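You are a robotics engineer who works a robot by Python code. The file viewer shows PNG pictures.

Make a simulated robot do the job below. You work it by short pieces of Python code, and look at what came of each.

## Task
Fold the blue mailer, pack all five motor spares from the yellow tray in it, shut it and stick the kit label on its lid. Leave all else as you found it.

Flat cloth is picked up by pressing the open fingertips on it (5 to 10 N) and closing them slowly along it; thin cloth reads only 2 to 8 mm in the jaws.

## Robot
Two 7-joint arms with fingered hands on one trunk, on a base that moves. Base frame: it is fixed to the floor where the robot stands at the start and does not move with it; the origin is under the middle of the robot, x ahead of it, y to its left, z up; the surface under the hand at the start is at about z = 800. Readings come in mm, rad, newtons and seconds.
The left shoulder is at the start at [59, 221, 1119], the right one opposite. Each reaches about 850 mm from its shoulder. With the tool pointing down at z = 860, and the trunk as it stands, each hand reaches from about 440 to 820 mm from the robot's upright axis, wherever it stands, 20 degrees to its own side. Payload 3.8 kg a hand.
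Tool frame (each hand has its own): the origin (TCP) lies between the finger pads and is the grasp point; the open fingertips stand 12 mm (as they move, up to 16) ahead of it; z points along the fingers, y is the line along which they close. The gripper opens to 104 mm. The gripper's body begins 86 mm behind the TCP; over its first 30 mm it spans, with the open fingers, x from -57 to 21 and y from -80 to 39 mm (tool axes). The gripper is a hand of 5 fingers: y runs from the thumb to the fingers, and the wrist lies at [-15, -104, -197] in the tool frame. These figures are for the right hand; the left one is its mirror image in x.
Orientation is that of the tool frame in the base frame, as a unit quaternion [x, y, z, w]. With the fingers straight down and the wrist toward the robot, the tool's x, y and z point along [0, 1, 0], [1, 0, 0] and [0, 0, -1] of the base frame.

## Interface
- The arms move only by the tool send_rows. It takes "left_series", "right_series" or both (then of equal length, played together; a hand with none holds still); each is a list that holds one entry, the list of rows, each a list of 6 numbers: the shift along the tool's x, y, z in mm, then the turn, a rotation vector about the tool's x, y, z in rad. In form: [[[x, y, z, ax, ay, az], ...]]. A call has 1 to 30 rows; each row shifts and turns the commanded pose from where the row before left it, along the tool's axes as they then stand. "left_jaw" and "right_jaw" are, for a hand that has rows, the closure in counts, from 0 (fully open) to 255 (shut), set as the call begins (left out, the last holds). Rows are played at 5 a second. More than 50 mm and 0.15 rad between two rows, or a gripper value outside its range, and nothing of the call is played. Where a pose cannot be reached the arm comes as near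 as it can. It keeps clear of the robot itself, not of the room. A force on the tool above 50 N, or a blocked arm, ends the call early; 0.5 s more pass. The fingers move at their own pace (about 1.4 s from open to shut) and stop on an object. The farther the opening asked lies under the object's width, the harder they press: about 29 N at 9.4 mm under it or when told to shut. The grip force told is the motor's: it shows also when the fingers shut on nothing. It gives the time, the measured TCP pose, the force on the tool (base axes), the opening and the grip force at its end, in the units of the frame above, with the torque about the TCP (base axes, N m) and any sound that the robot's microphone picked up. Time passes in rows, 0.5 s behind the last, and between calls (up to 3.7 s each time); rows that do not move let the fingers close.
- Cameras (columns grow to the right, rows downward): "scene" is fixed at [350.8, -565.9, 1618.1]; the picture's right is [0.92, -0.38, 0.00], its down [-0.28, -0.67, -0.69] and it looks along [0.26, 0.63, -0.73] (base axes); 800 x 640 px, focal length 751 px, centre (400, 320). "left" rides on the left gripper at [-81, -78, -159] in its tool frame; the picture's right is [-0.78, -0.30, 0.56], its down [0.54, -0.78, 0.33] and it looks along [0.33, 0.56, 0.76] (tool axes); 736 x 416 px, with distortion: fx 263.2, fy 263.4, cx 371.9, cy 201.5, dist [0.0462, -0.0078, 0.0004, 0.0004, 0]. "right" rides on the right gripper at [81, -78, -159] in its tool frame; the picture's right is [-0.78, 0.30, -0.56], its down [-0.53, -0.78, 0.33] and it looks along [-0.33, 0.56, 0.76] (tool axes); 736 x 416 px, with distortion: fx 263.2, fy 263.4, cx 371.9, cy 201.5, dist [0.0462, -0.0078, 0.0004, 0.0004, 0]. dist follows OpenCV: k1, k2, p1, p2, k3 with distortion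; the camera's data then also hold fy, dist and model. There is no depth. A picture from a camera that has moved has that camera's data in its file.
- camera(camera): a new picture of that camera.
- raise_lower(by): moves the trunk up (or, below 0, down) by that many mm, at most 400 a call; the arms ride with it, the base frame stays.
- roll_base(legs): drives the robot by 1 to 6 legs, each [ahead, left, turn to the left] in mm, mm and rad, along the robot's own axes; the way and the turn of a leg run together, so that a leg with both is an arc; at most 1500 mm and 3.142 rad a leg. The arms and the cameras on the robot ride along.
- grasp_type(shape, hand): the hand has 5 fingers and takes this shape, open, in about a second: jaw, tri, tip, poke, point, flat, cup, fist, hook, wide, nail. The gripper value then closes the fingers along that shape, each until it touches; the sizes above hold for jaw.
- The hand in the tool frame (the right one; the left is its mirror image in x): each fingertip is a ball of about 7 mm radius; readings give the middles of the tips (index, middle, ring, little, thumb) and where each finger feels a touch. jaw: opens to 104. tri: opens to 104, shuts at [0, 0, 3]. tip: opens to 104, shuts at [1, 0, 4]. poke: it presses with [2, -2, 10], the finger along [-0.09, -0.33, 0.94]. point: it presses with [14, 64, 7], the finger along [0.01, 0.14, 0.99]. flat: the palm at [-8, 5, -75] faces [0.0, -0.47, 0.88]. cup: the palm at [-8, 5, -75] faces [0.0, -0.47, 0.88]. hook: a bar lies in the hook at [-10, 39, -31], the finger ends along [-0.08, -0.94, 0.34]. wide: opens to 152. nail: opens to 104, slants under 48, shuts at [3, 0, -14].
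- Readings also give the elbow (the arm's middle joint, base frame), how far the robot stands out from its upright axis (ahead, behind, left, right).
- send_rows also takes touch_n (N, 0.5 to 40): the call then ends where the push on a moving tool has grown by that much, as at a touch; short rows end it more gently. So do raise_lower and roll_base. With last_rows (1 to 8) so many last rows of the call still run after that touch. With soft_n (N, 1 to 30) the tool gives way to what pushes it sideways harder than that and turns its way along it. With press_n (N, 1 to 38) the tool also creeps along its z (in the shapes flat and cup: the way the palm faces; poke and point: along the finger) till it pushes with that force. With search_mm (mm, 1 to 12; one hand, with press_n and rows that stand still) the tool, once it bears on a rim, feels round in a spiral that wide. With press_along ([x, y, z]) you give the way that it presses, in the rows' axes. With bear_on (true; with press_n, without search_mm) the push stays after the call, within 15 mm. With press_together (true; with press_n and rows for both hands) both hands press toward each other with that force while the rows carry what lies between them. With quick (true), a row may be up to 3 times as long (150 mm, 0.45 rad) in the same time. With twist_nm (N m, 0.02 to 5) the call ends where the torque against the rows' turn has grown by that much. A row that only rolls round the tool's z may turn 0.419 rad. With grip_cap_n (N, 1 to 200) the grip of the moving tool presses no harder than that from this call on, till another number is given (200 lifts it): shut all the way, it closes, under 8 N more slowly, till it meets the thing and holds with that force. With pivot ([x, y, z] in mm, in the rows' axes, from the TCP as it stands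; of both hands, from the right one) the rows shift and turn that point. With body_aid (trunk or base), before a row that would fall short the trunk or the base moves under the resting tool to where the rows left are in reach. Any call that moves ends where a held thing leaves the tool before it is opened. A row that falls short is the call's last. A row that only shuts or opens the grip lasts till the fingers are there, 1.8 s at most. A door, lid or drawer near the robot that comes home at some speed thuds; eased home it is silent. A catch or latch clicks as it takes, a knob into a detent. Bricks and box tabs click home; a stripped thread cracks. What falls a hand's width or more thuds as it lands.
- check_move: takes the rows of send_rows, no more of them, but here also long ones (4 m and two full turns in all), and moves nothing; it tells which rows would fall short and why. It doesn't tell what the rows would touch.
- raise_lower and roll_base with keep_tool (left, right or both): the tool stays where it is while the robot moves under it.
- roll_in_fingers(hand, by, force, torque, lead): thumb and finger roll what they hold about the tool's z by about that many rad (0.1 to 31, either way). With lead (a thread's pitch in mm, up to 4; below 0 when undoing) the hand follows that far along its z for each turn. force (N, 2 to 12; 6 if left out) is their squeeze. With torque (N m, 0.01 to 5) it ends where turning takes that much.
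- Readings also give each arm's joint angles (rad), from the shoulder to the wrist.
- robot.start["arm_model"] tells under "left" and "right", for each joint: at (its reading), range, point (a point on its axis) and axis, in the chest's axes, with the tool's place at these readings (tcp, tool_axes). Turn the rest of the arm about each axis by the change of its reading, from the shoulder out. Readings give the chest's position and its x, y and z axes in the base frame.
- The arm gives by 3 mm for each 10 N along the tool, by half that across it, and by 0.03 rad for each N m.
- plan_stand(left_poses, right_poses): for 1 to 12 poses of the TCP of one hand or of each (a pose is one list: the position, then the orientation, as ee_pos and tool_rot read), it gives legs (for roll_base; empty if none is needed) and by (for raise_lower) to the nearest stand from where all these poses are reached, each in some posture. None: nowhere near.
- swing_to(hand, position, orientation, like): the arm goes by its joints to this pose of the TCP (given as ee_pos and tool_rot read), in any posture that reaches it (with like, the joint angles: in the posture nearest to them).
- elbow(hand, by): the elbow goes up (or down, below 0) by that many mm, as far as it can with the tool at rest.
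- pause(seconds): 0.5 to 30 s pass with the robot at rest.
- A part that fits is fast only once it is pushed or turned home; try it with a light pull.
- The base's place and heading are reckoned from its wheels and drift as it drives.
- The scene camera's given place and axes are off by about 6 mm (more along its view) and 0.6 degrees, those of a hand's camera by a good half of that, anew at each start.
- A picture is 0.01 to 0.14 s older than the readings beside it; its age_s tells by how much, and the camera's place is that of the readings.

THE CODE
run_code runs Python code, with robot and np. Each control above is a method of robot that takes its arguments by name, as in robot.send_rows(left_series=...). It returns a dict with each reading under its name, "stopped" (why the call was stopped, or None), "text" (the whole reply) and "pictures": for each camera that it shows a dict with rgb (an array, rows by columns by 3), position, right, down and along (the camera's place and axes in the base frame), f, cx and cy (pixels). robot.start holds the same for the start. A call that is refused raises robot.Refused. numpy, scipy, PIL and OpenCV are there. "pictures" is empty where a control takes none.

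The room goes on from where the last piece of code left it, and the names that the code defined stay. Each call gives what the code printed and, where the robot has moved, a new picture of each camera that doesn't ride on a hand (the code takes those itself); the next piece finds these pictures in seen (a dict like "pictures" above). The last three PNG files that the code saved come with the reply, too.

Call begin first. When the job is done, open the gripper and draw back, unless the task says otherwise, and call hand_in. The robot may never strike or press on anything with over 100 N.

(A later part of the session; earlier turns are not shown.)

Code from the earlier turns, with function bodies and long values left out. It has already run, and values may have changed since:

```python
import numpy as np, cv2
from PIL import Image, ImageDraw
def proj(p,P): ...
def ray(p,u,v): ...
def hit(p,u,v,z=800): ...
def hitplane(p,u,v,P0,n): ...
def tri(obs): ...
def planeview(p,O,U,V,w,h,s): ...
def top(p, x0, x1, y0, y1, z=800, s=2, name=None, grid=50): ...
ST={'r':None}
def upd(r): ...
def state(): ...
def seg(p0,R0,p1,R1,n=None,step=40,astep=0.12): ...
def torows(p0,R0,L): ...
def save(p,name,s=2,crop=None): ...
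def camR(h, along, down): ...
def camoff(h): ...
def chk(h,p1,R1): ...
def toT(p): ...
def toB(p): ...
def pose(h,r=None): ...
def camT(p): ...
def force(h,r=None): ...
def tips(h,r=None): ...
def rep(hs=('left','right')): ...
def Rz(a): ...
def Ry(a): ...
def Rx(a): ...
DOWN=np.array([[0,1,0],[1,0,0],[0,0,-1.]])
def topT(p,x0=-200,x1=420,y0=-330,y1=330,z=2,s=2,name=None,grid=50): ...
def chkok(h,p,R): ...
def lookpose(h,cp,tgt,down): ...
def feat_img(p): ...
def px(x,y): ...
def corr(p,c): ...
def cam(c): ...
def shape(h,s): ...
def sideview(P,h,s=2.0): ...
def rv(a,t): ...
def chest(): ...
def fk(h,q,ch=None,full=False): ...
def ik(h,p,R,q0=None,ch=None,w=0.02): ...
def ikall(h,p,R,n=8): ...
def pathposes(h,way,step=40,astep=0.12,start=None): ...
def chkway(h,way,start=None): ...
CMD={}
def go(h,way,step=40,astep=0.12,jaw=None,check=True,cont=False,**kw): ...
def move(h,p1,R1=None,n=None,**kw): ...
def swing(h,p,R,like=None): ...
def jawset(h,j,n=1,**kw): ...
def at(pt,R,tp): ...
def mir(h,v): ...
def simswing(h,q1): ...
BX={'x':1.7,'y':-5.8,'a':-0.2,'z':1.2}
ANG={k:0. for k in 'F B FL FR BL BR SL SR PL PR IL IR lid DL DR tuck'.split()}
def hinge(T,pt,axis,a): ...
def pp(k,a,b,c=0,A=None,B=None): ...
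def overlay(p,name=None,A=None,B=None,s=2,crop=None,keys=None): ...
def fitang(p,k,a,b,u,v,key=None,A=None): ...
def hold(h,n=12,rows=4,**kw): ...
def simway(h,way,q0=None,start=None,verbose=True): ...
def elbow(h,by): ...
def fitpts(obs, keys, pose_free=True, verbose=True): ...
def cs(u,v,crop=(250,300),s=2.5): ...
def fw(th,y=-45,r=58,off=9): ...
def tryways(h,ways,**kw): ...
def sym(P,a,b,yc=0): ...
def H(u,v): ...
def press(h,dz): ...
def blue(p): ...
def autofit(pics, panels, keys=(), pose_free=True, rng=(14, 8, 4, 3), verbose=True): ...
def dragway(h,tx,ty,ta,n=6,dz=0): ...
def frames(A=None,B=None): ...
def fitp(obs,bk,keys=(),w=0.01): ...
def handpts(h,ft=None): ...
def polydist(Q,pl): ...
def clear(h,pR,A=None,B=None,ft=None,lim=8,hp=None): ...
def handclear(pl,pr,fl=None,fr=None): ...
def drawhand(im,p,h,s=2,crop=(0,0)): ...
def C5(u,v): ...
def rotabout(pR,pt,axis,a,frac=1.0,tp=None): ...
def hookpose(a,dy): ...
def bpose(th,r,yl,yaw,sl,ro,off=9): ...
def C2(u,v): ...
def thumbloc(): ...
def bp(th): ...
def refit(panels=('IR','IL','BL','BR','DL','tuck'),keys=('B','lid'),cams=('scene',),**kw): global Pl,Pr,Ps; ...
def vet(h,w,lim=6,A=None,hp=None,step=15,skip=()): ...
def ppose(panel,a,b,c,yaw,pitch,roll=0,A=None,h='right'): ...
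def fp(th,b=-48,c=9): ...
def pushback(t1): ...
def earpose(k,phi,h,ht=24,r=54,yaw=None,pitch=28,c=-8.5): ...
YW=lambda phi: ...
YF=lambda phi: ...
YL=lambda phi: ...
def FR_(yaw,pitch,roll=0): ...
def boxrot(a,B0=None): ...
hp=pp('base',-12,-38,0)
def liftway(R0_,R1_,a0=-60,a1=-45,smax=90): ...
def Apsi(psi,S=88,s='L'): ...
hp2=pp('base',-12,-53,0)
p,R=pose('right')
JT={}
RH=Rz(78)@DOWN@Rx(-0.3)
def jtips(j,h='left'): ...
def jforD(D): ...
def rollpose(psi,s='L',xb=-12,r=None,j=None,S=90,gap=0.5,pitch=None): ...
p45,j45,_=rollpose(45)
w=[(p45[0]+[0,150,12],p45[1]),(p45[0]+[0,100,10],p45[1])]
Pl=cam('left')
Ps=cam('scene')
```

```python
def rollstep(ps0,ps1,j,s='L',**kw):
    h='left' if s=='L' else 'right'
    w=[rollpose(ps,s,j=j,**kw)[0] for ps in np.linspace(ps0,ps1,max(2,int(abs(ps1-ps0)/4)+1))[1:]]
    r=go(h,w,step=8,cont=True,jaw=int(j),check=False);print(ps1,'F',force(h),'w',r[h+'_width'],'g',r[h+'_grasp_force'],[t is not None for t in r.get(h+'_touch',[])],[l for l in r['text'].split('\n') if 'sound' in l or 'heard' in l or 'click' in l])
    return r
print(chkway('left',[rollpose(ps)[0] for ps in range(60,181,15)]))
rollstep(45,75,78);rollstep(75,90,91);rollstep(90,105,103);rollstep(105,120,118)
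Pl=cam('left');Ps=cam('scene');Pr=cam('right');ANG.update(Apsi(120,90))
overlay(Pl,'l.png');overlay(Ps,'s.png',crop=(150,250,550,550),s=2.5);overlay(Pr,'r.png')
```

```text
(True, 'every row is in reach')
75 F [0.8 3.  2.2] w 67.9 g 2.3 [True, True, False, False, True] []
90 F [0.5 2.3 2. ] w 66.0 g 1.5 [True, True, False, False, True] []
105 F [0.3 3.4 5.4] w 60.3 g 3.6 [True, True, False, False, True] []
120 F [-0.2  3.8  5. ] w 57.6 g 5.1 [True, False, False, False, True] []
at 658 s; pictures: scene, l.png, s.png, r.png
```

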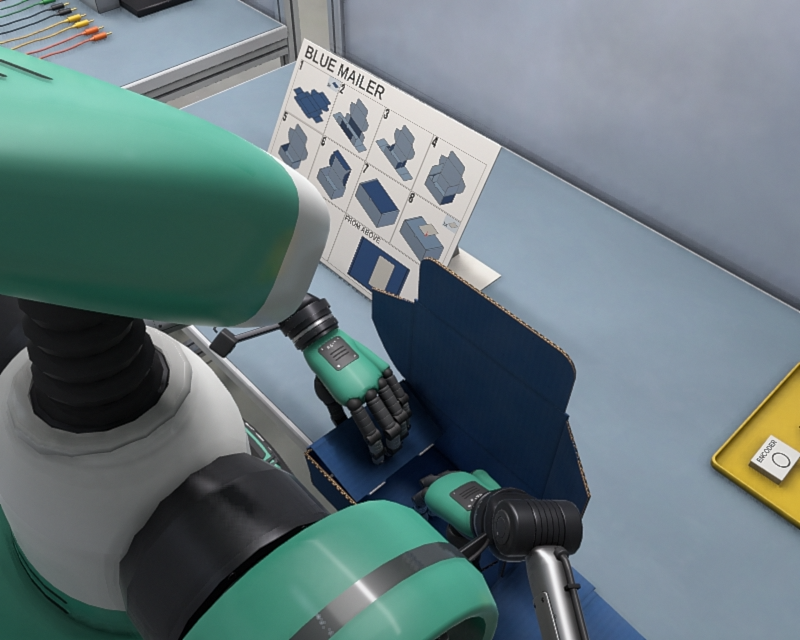

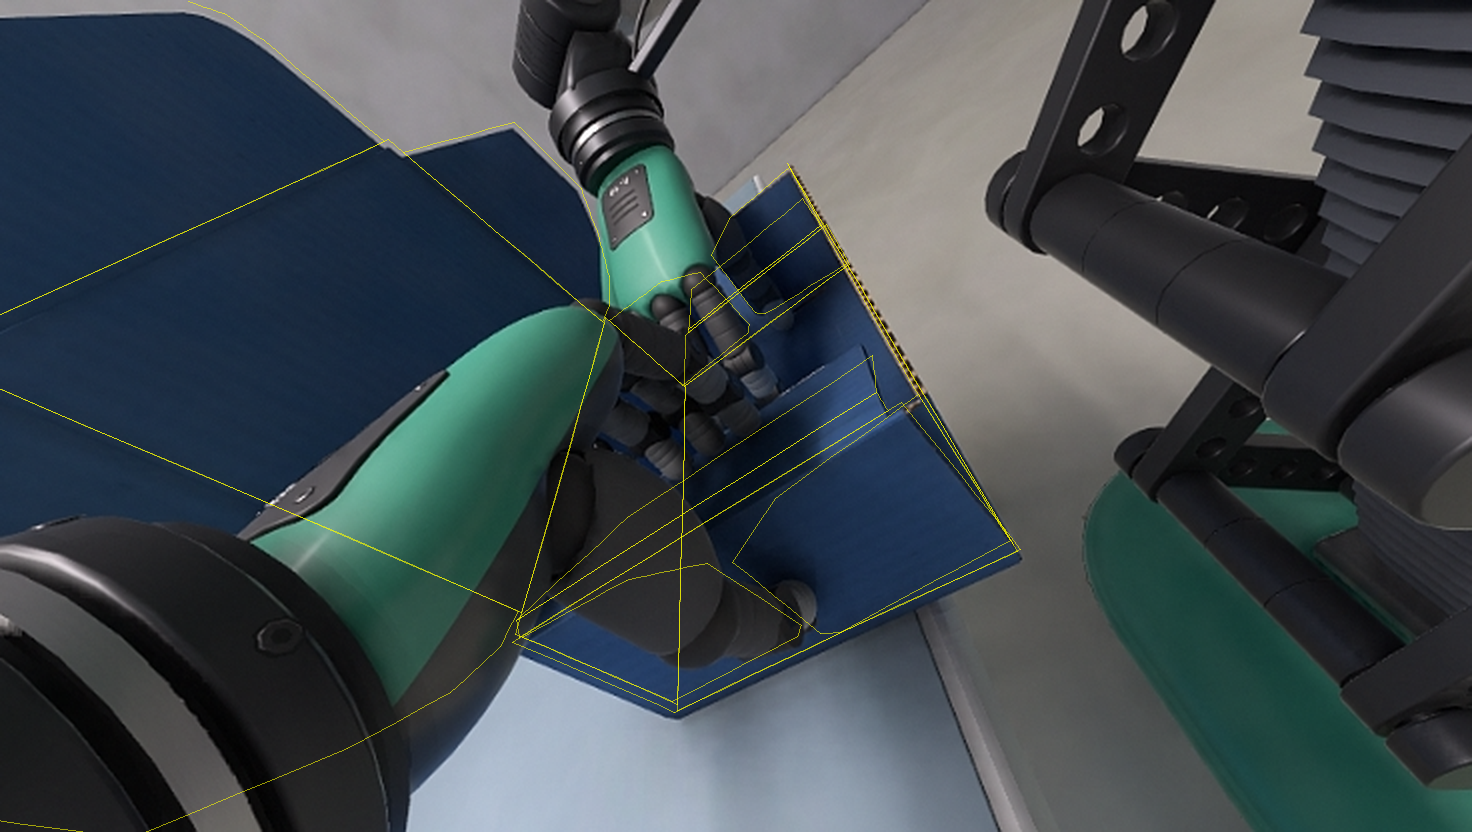

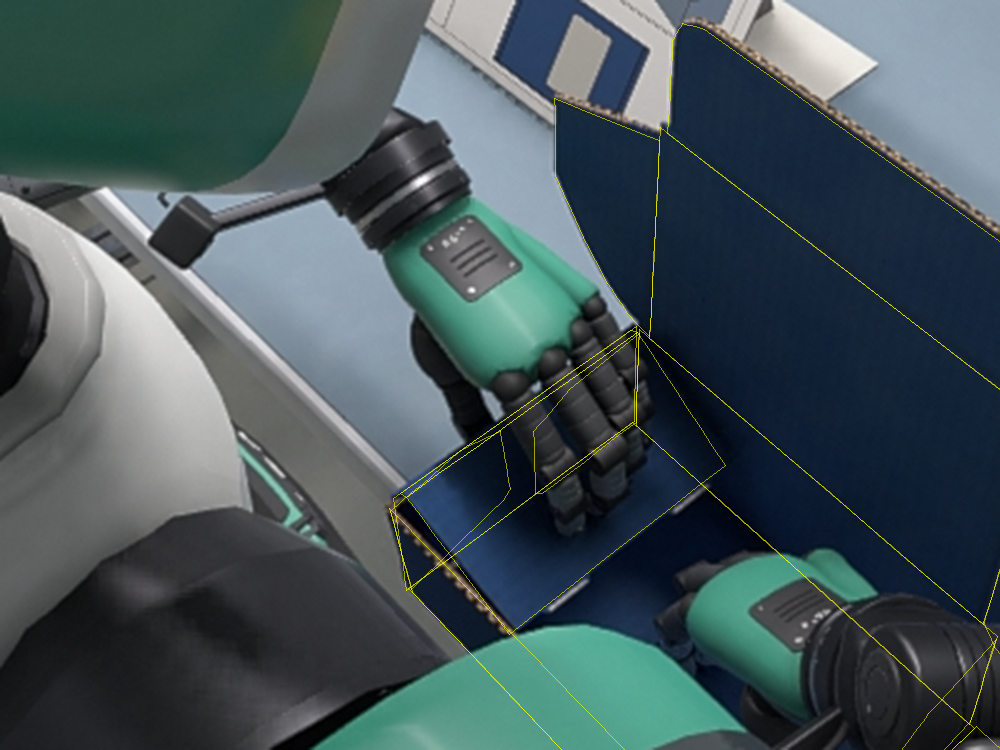

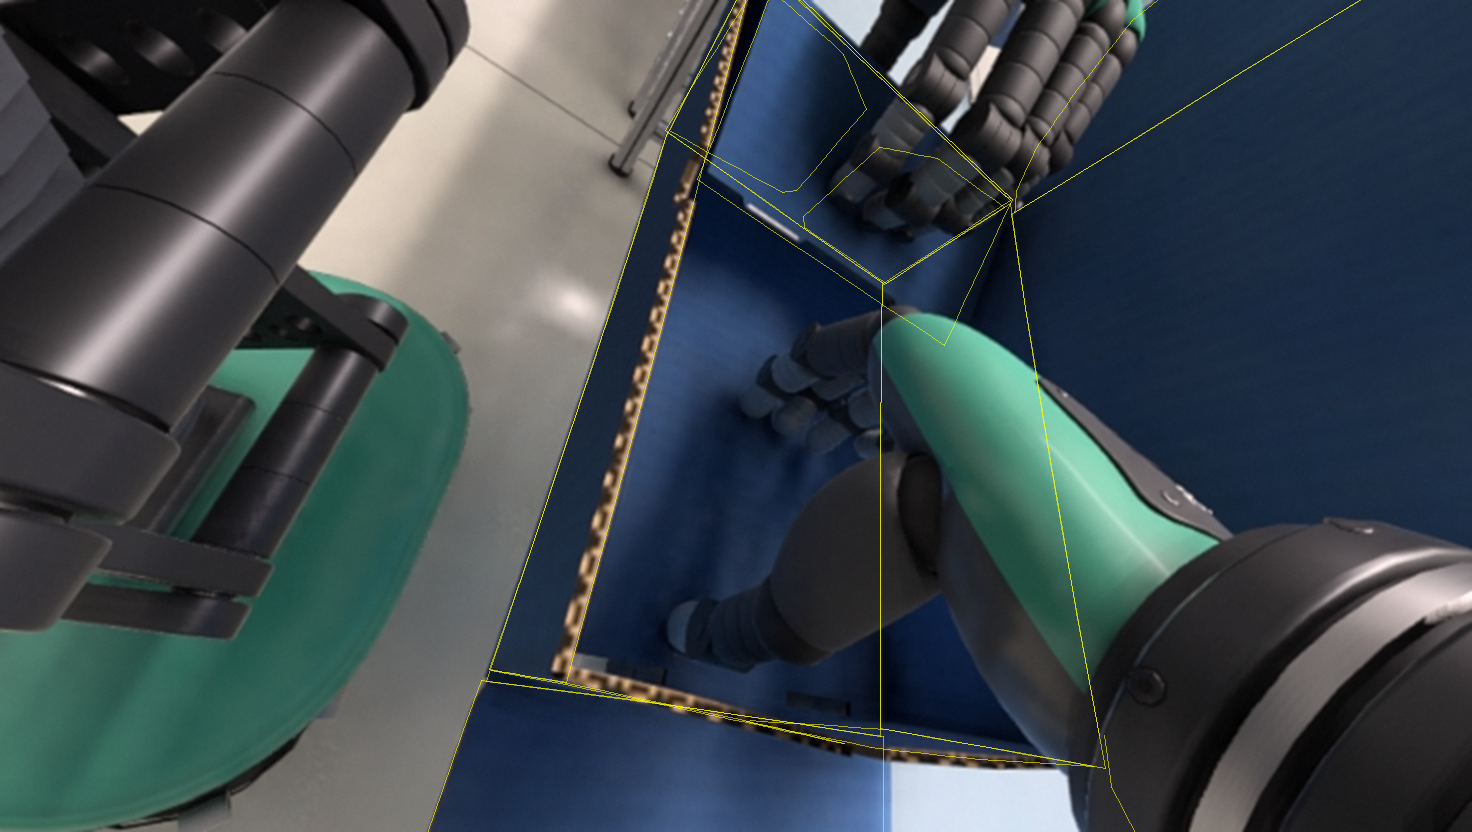

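```python
rollstep(120,135,143);rollstep(135,150,170);rollstep(150,163,198)
Pr1=cam('right');overlay(Pr1,'r1.png',A=Apsi(163,90),keys=['IL','SL'],crop=(280,0,620,240),s=4)
r=rollstep(163,178,235);print(r['text'])
Pl=cam('left');Ps=cam('scene');Pr=cam('right');ANG.update(Apsi(180,90))
save(Pr,'r.png',4,(280,0,620,240));save(Pl,'l.png')
```

```text
135 F [0.9 2.2 3.1] w 48.9 g 5.8 [True, False, True, False, True] []
150 F [0.4 1.4 2.1] w 40.6 g 9.2 [True, True, False, False, True] []
163 F [1.1 7.4 4.1] w 26.4 g 17.4 [True, True, False, False, True] []
178 F [-1.4  4.7  6.8] w 22.7 g 24.7 [True, True, True, False, True] []
clock: 662.4
left_ee_pos: [503.6, -58.1, 835.7]
left_tool_rot: [0.979, 0.174, 0.018, 0.104]
left_wrist_force: [-3.0, 3.9, 6.8]
left_torque: [0.03, -0.02, -0.07]
left_width: 22.7
left_grasp_force: 24.7
left_shape: jaw
left_fingertips: [[-6.9, 15.7, 2.8], [10.9, 17.0, 2.1], [27.6, 16.8, -0.8], [43.3, 17.3, -12.0], [0.1, -16.4, 0.9]]
left_touch: [[-5.5, 12.3, 2.9], [11.0, 12.2, 2.5], [26.6, 11.5, -0.4], -, [0.6, -11.2, 1.8]]
left_joint angles: [-0.098, 0.663, -0.22, 2.168, 1.344, -1.325, -1.08]
left_elbow: [145.7, 120.4, 973.0]
right_ee_pos: [560.7, -214.0, 814.4]
right_tool_rot: [-0.076, 0.997, 0.006, 0.003]
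right_wrist_force: [0.1, -1.0, 20.0]
right_torque: [0.04, -0.04, -0.05]
right_width: 74.0
right_grasp_force: 0.1
right_shape: jaw
right_fingertips: [[5.5, 45.5, 4.8], [-10.8, 45.9, 4.6], [-27.0, 44.6, 0.0], [-42.9, 46.4, -14.4], [-0.1, -44.9, 3.5]]
right_touch: [-, [-8.0, 46.6, 12.8], -, -, [4.5, -50.8, 11.4]]
right_joint angles: [0.185, 0.826, -0.712, 2.241, 0.958, -1.08, -0.485]
right_elbow: [485.0, -626.6, 997.6]
left joints allow a turn about the tool's z of: [2.967, -1.745]
trunk travel left (down, up): [-282.0, 174.0]
robot x, y, heading: [266.6, -260.4, 0.351]
stands out: [361.0, 367.0, 473.0, 497.0]
chest position: [256.3, -261.7, 1209.6]
chest axes: [[0.9347, 0.3463, -0.08], [-0.3475, 0.9377, -0.0005], [0.0749, 0.0282, 0.9968]]
at 662 s; pictures: scene, r1.png, r.png, l.png
```

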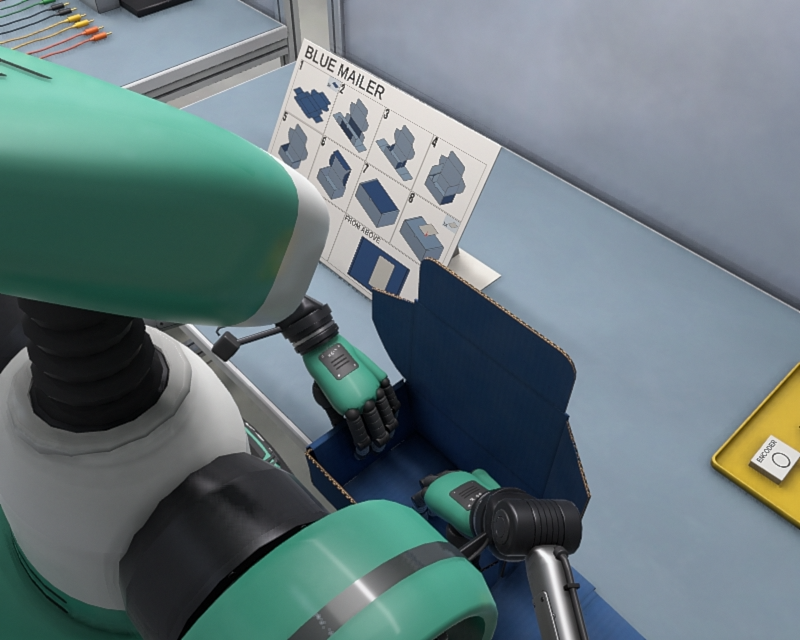

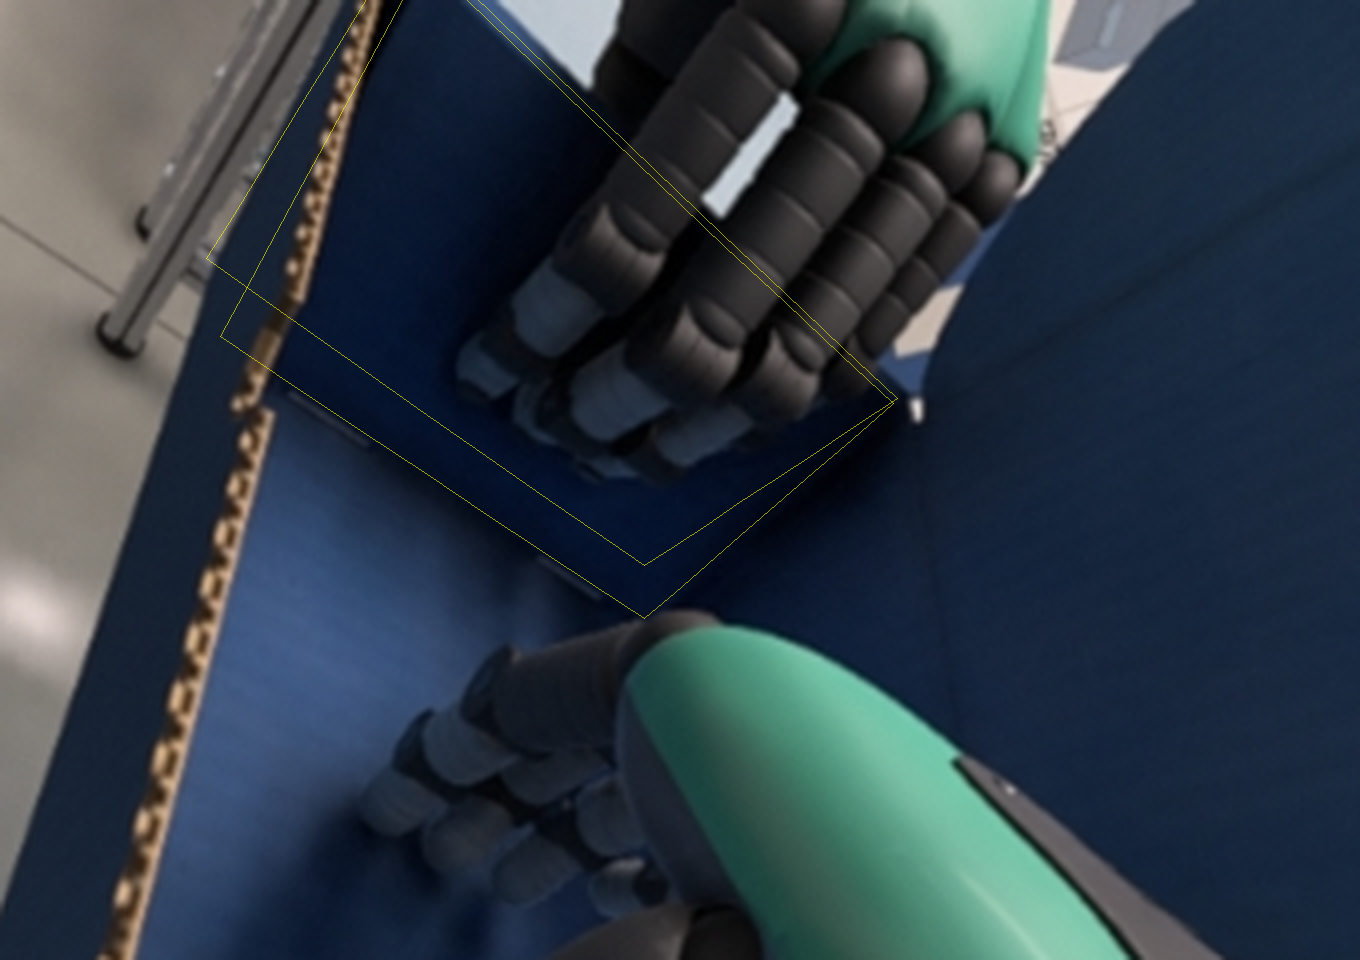

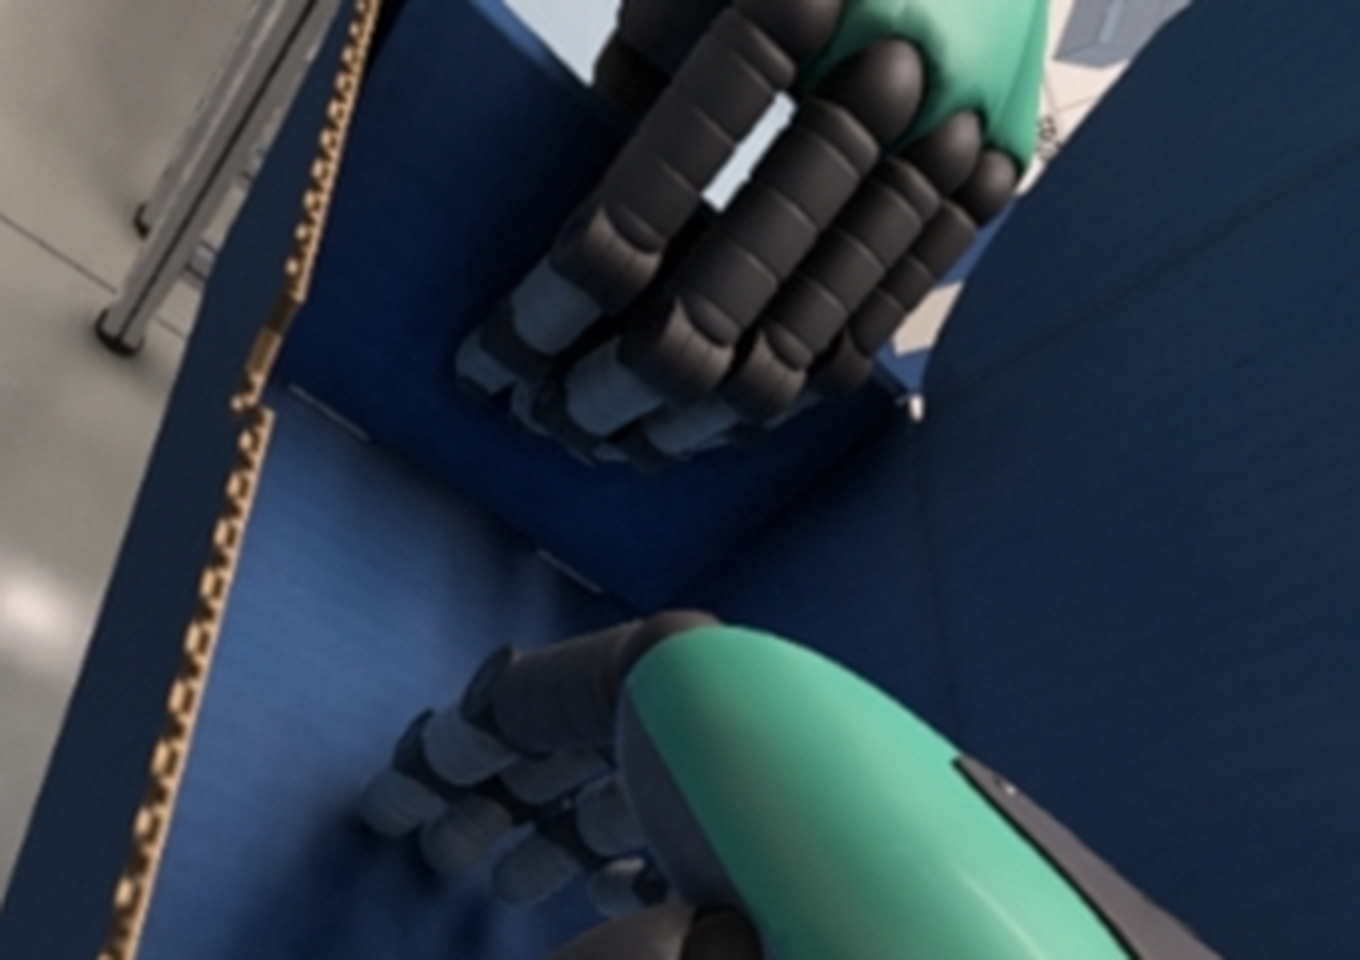

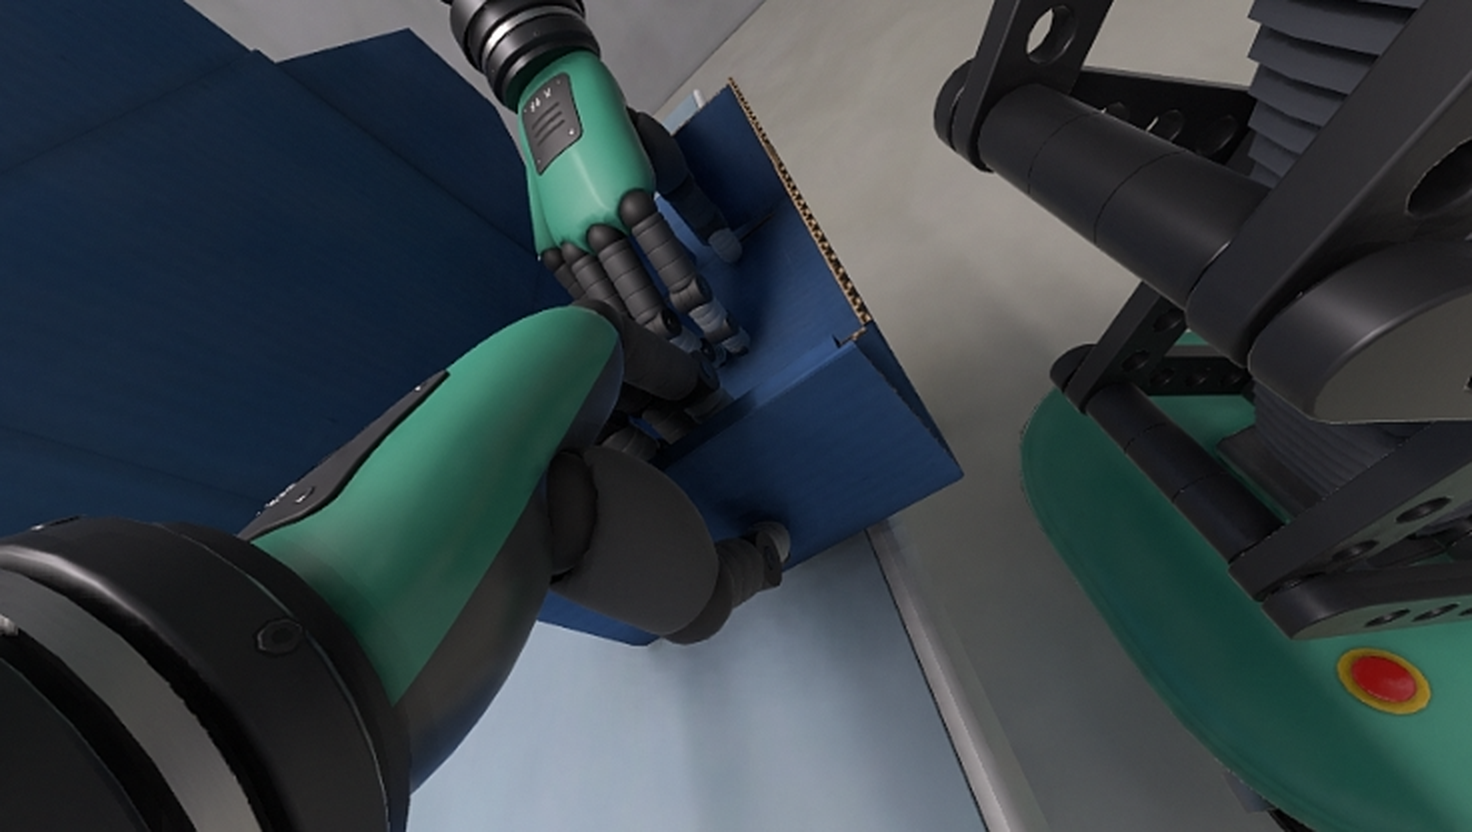

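```python
def snd(r): return {k:v for k,v in r.items() if k not in('text','pictures') and ('sound' in k or 'hear' in k or 'mic' in k)}, [l for l in r['text'].split('\n') if any(w in l for w in('click','sound','heard','thud','crack'))]
p,R=CMD['left']
r=go('left',[(p+[0,2,3],R,3),(p+[0,2,3],R,4)],cont=True,jaw=255,grip_cap_n=200,check=False);rep('left');print(snd(r))
Pr=cam('right');save(Pr,'r.png',4,(280,0,620,240))
```

```text
left p [-77.8 101.1  37.6] F [0.2 1.1 1.6] w 17.9 g 29.1 q [-0.1   0.67 -0.22  2.17  1.35 -1.33 -1.08] elb [-350.  394.  171.]
   tips [[-84.8, 86.9, 37.5], [-66.8, 86.6, 38.4], [-50.9, 86.3, 41.7], [-36.2, 89.5, 51.8], [-77.5, 114.4, 32.7]]
    None {'left_touch': [[-7.4, 8.7, 2.5], [11.9, 10.0, 0.9], [26.5, 9.6, -0.6], [41.8, 10.0, -11.5], [0.3, -10.0, 3.0]], 'right_touch': [None, [-8.0, 44.7, 11.5], None, None, [4.5, -51.5, 11.3]]}
({}, [])
at 664 s; pictures: scene, r.png
```

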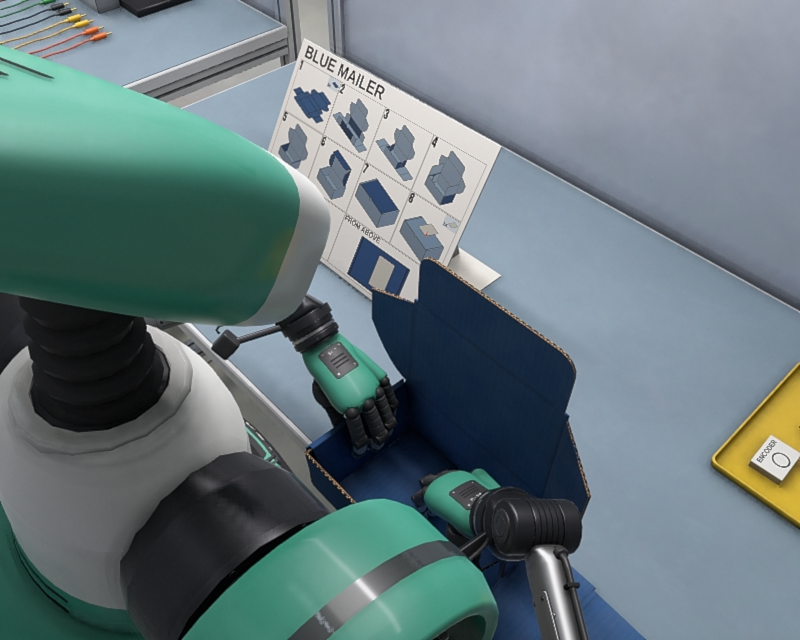

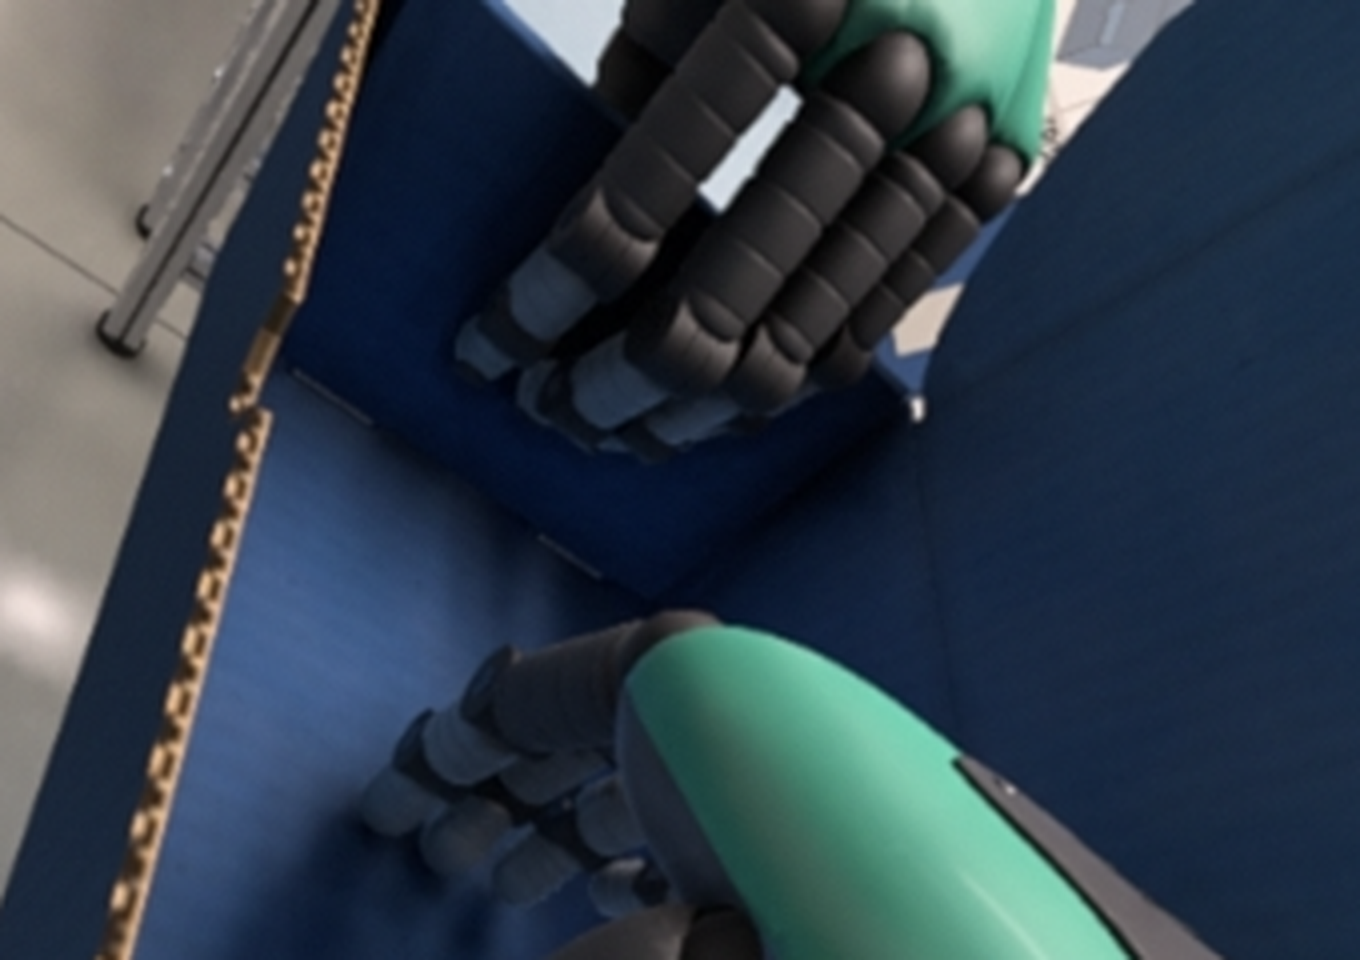

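```python
R=FR_(BX['a']-90,82);pt=pp('base',-12,115.5,18)
print(clear('left',(pt,R),A=Apsi(174,90),lim=8,hp=handpts('left',jtips(205))))
jawset('left',198,2)
r=go('left',[(pt,R)],step=5,cont=True,check=False);rep('left')
r=go('left',[(pt+[0,1.5,0],R,6)],cont=True,jaw=255,check=False);rep('left');print(snd(r))
Pr=cam('right');save(Pr,'r.png',4,(280,0,620,240))
```

```text
{'mid-base': 7, 'idx-base': 8, 'thb-FL': -1, 'palm-SL': 8, 'thb-SL': 3, 'palm-PL': 6, 'lit-PL': 6, 'mid-IL': 1, 'idx-IL': 1, 'palm-IL': 6, 'ring-IL': 2, 'lit-IL': 4, 'thb-table': 6}
left p [-78.7 101.7  18.2] F [ 0.7 -1.  -0.3] w 24.7 g 0.1 q [-0.08  0.66 -0.27  2.15  1.26 -1.32 -1.06] elb [-349.  394.  169.]
   tips [[-84.7, 82.4, 17.3], [-68.2, 82.7, 16.8], [-52.0, 81.5, 20.7], [-37.5, 82.6, 34.4], [-79.0, 119.6, 12.4]]
    None {'right_touch': [None, [-8.2, 45.2, 11.2], None, None, [3.6, -51.0, 10.9]]}
left p [-78.2 102.5  16.1] F [-0.7  5.  -0.2] w 11.1 g 28.4 q [-0.08  0.67 -0.27  2.14  1.26 -1.32 -1.06] elb [-346.  392.  171.]
   tips [[-83.3, 93.2, 15.6], [-67.1, 92.7, 15.5], [-50.7, 91.6, 19.3], [-36.4, 91.4, 31.1], [-79.0, 111.3, 14.1]]
    None {'left_touch': [[-4.4, 5.1, 2.7], [10.8, 4.6, 0.9], [28.0, 4.4, -1.9], [41.9, 7.4, -12.5], [-0.8, -4.1, 1.7]], 'right_touch': [None, [-8.3, 42.8, 11.0], None, None, [4.1, -51.1, 11.3]]}
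({}, [])
at 670 s; pictures: scene, r.png
```

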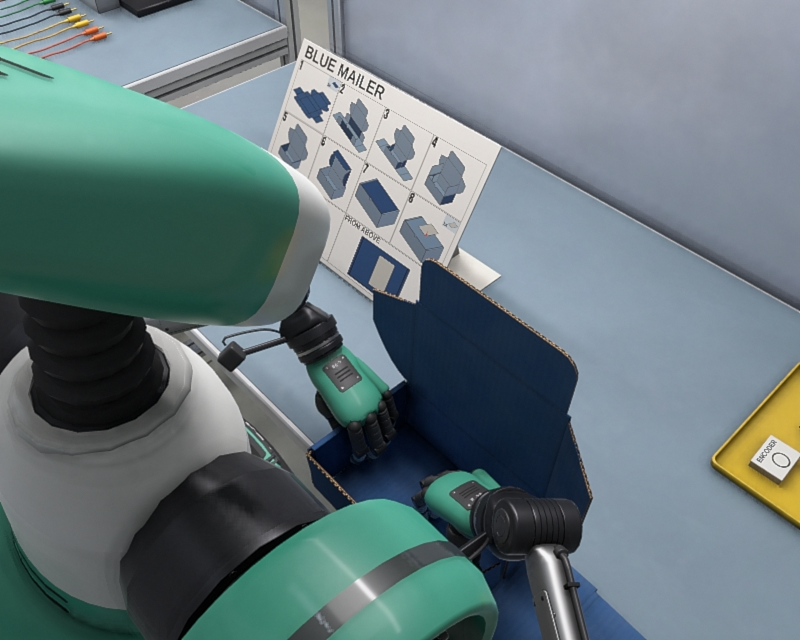

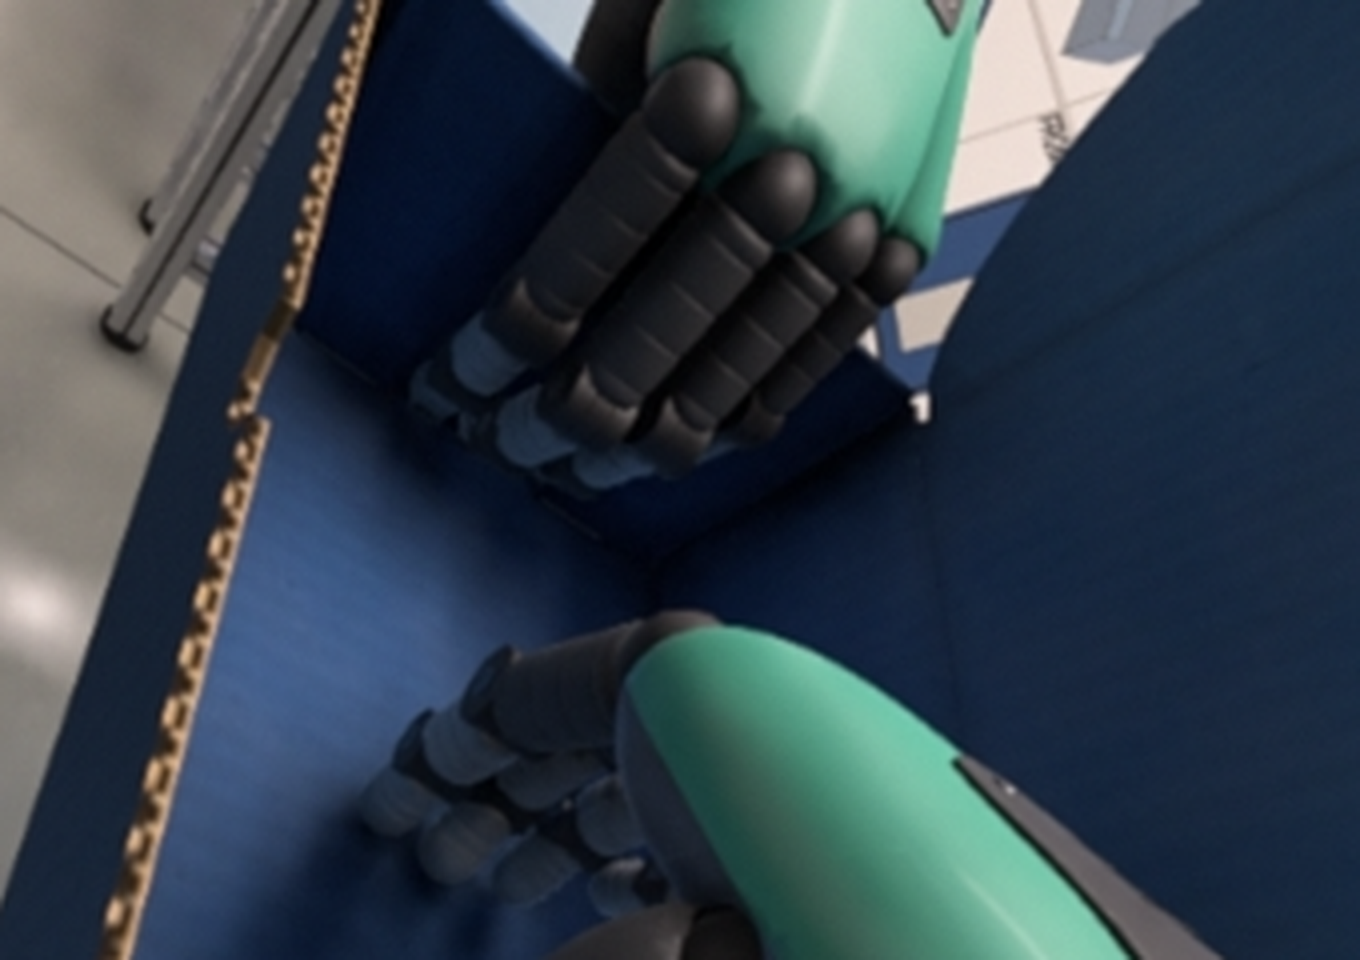

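```python
print(r['text'][:300],list(r.keys()))
r=jawset('left',150,3);print(snd(r))
p,R=pose('left')
r=go('left',[(p+[0,5,60],R),(p+[0,40,110],FR_(-91,70))],step=20);print(snd(r));rep()
Pr=cam('right');Pl=cam('left');Ps=cam('scene')
autofit([Ps,Pl,Pr],['SL','DL','tuck','F'],['B','F'],rng=(8,4,3))
a=Image.fromarray(np.clip(Pr['rgb'].astype(float)*2.2,0,255).astype(np.uint8)).crop((280,0,620,240)).resize((1360,960),Image.LANCZOS);a.save('r.png')
overlay(Pl,'l.png');save(Ps,'s.png',4,(280,340,500,530))
```

```text
clock: 669.9
left_ee_pos: [504.4, -55.1, 816.1]
left_tool_rot: [0.983, 0.172, 0.011, 0.068]
left_wrist_force: [-2.4, 4.4, -0.2]
left_torque: [0.05, 0.01, -0.12]
left_width: 11.1
left_grasp_force: 28.4
left_shape: jaw
left_fingertips: [[-5.0, 9.3, 1.8], [11.2, 9.5, 1.9], [27.7, 10.8, -1.8], [41.9, 12 ['stopped', 'text', 'clock', 'left_ee_pos', 'left_tool_rot', 'left_wrist_force', 'left_torque', 'left_width', 'left_grasp_force', 'left_shape', 'left_fingertips', 'left_touch', 'left_joint angles', 'left_elbow', 'right_ee_pos', 'right_tool_rot', 'right_wrist_force', 'right_torque', 'right_width', 'right_grasp_force', 'right_shape', 'right_fingertips', 'right_touch', 'right_joint angles', 'right_elbow', "left joints allow a turn about the tool's z of", 'trunk travel left (down, up)', 'robot x, y, heading', 'stands out', 'chest position', 'chest axes', 'pictures']
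({'heard': 'click, click'}, ['heard: click, click'])
({}, [])
left p [-78.6 144.1 129. ] F [-0.8 -0.7 -0.3] w 42.6 g 0.2 q [-0.16  0.71  0.1   2.25  1.68 -1.46 -1.08] elb [-357.  413.  185.]
   tips [[-85.0, 116.6, 135.8], [-68.2, 116.6, 134.9], [-52.0, 118.3, 139.1], [-35.8, 118.2, 150.8], [-77.5, 170.9, 115.2]]
right p [-83.1 -67.   14.1] F [-0.2 -2.  18.9] w 73.4 g 0.0 q [ 0.19  0.82 -0.71  2.24  0.96 -1.09 -0.48] elb [-301. -426.  199.]
   tips [[-79.0, -21.3, 9.5], [-63.0, -25.0, 11.6], [-47.4, -28.9, 14.6], [-31.6, -30.5, 29.1], [-92.7, -110.9, 10.6]]
    None {'right_touch': [None, [-7.8, 44.6, 11.4], None, None, [3.5, -49.9, 10.6]]}
{'x': -69.8, 'y': -13.4, 'a': -1.2, 'z': 1.2, 'p': 0.0, 'r': 0.0} {'B': 88.8, 'F': 83.9} n [152, 90, 118] med 0.56
at 675 s; pictures: scene, r.png, l.png, s.png
```

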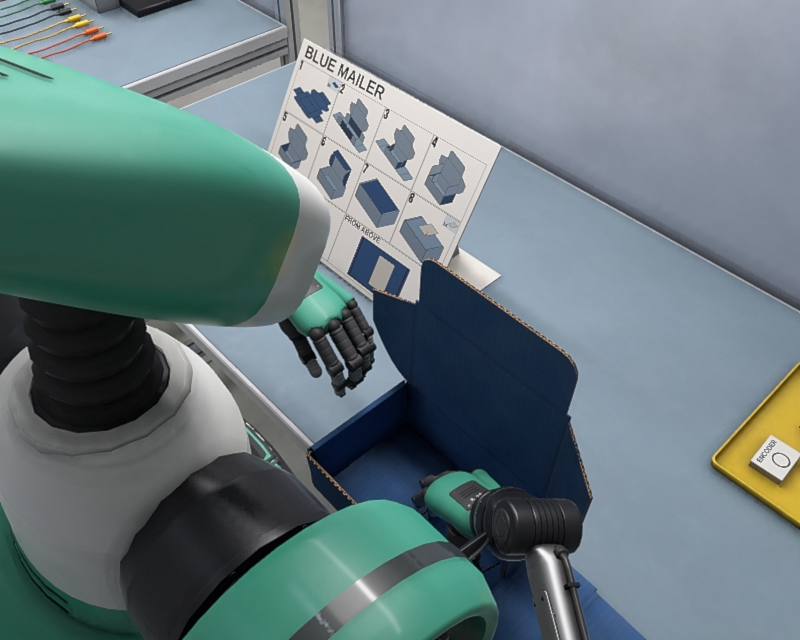

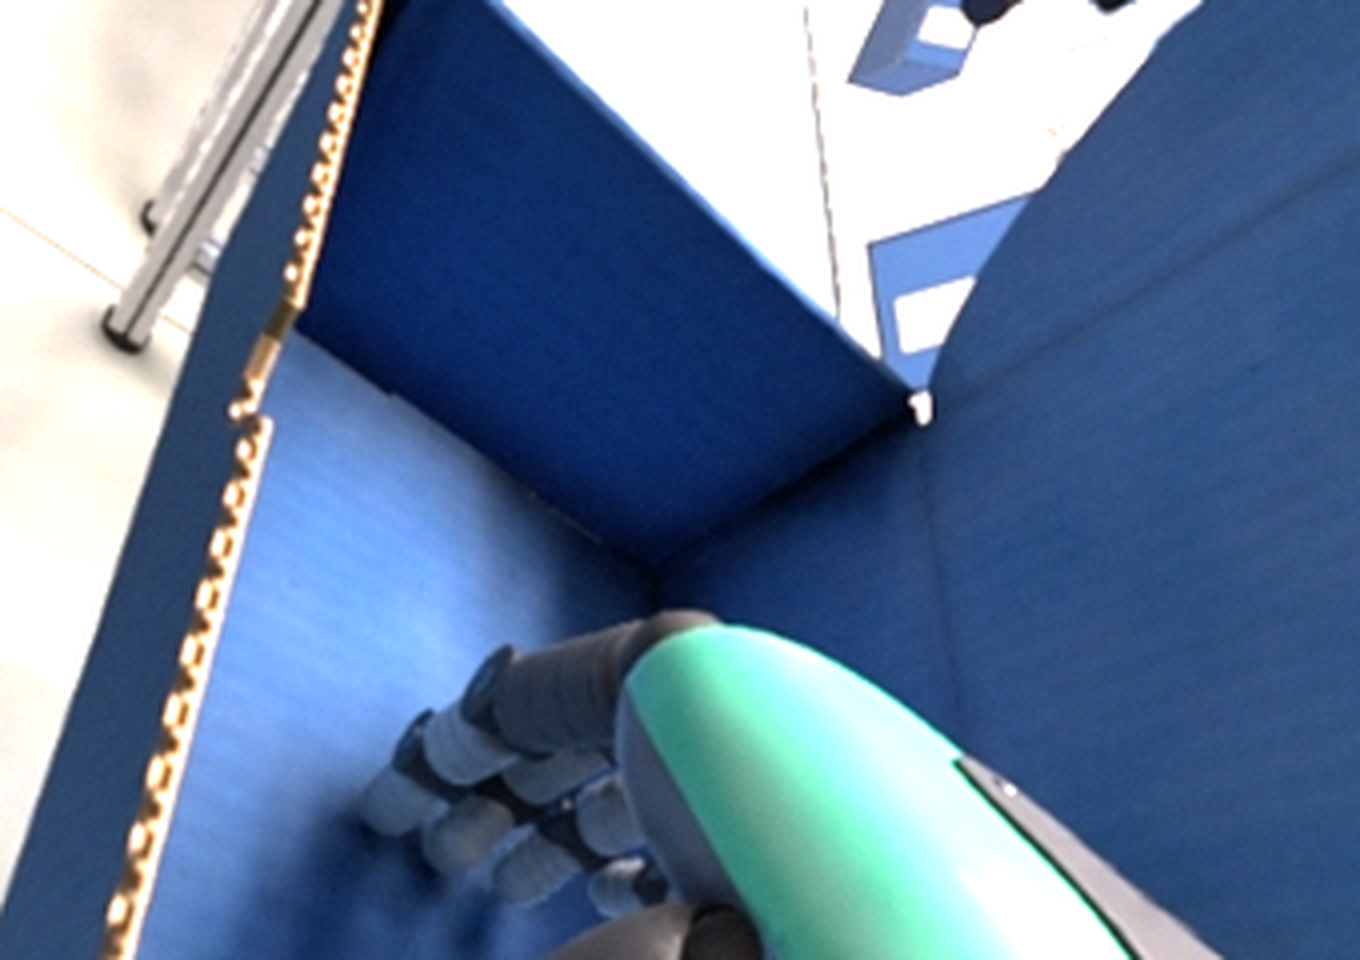

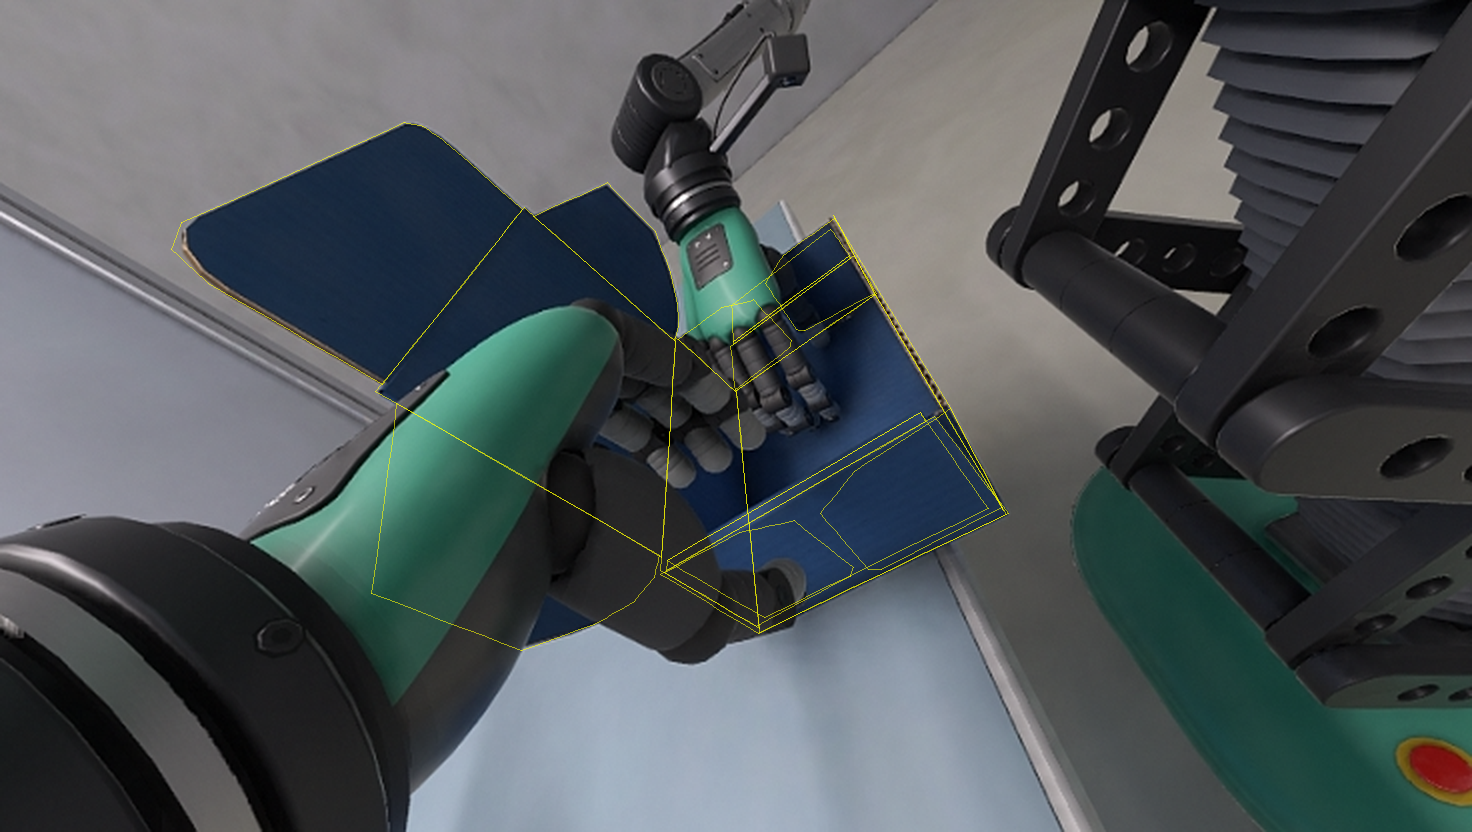

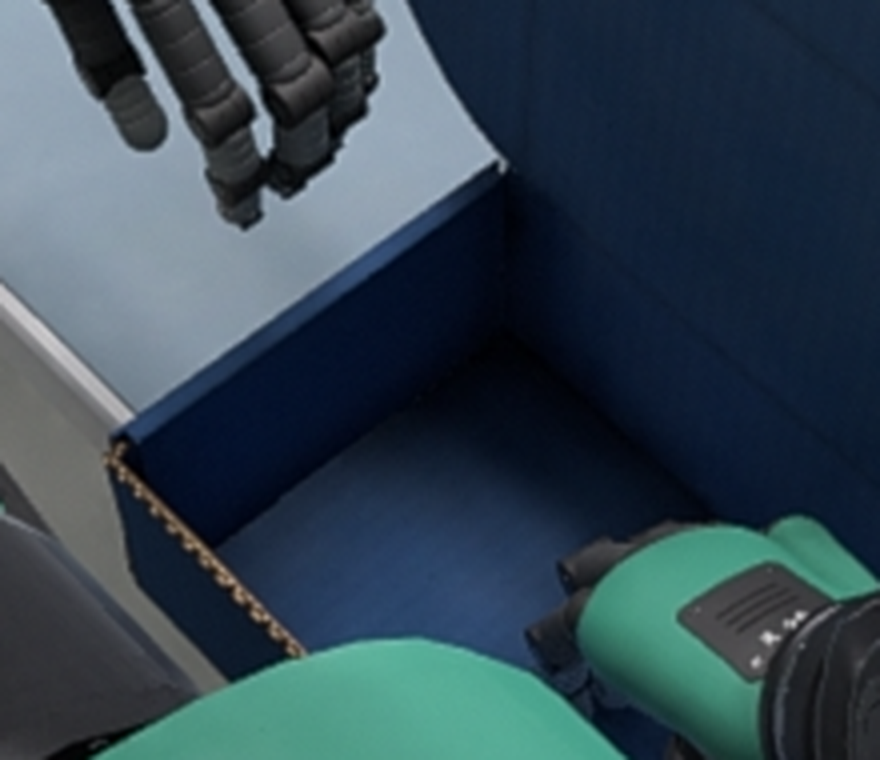

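```python
ANG.update(FL=90,BL=90,F=84.5)
pr,Rr=pose('right');R1=Rz(85)@DOWN
w=[(pr+[0,0,25],Rr),(np.array([-90,-66,105]),R1),(np.array([-97,-130,118]),R1),(np.array([-100,-235,118]),FR_(88,65)),(np.array([-100,-300,130]),FR_(88,50))]
ok=vet('right',w,lim=5,skip=('base','table'));print(ok)
LH=Rz(-80)@DOWN@Rx(-0.5);hl=pp('base',-12,46,0)
wl=[(np.r_[hl[:2],112]+[0,20,0],LH),(np.r_[hl[:2],100],LH),(np.r_[hl[:2],26],LH)]
hj=handpts('left',jtips(70))
print(vet('left',wl,lim=6,hp=hj),clear('left',(np.r_[hl[:2],14],LH),hp=hj,lim=12))
if ok: go('right',w,step=35);rep('right')
```

```text
True
True {'mid-base': 0, 'idx-base': 1, 'thb-base': 1, 'ring-base': 5, 'mid-table': 2, 'idx-table': 3, 'thb-table': 3, 'ring-table': 7}
right p [ -99.1 -301.2  121.5] F [ 0.5  0.1 -0.4] w 75.8 g 0.1 q [-0.55  0.98  0.42  1.81  2.39 -1.54 -1.71] elb [-413. -471.  267.]
   tips [[-103.2, -263.0, 147.0], [-87.2, -263.8, 147.1], [-70.9, -268.0, 150.1], [-55.3, -276.4, 162.3], [-100.1, -334.1, 90.3]]
at 678 s; pictures: scene
```

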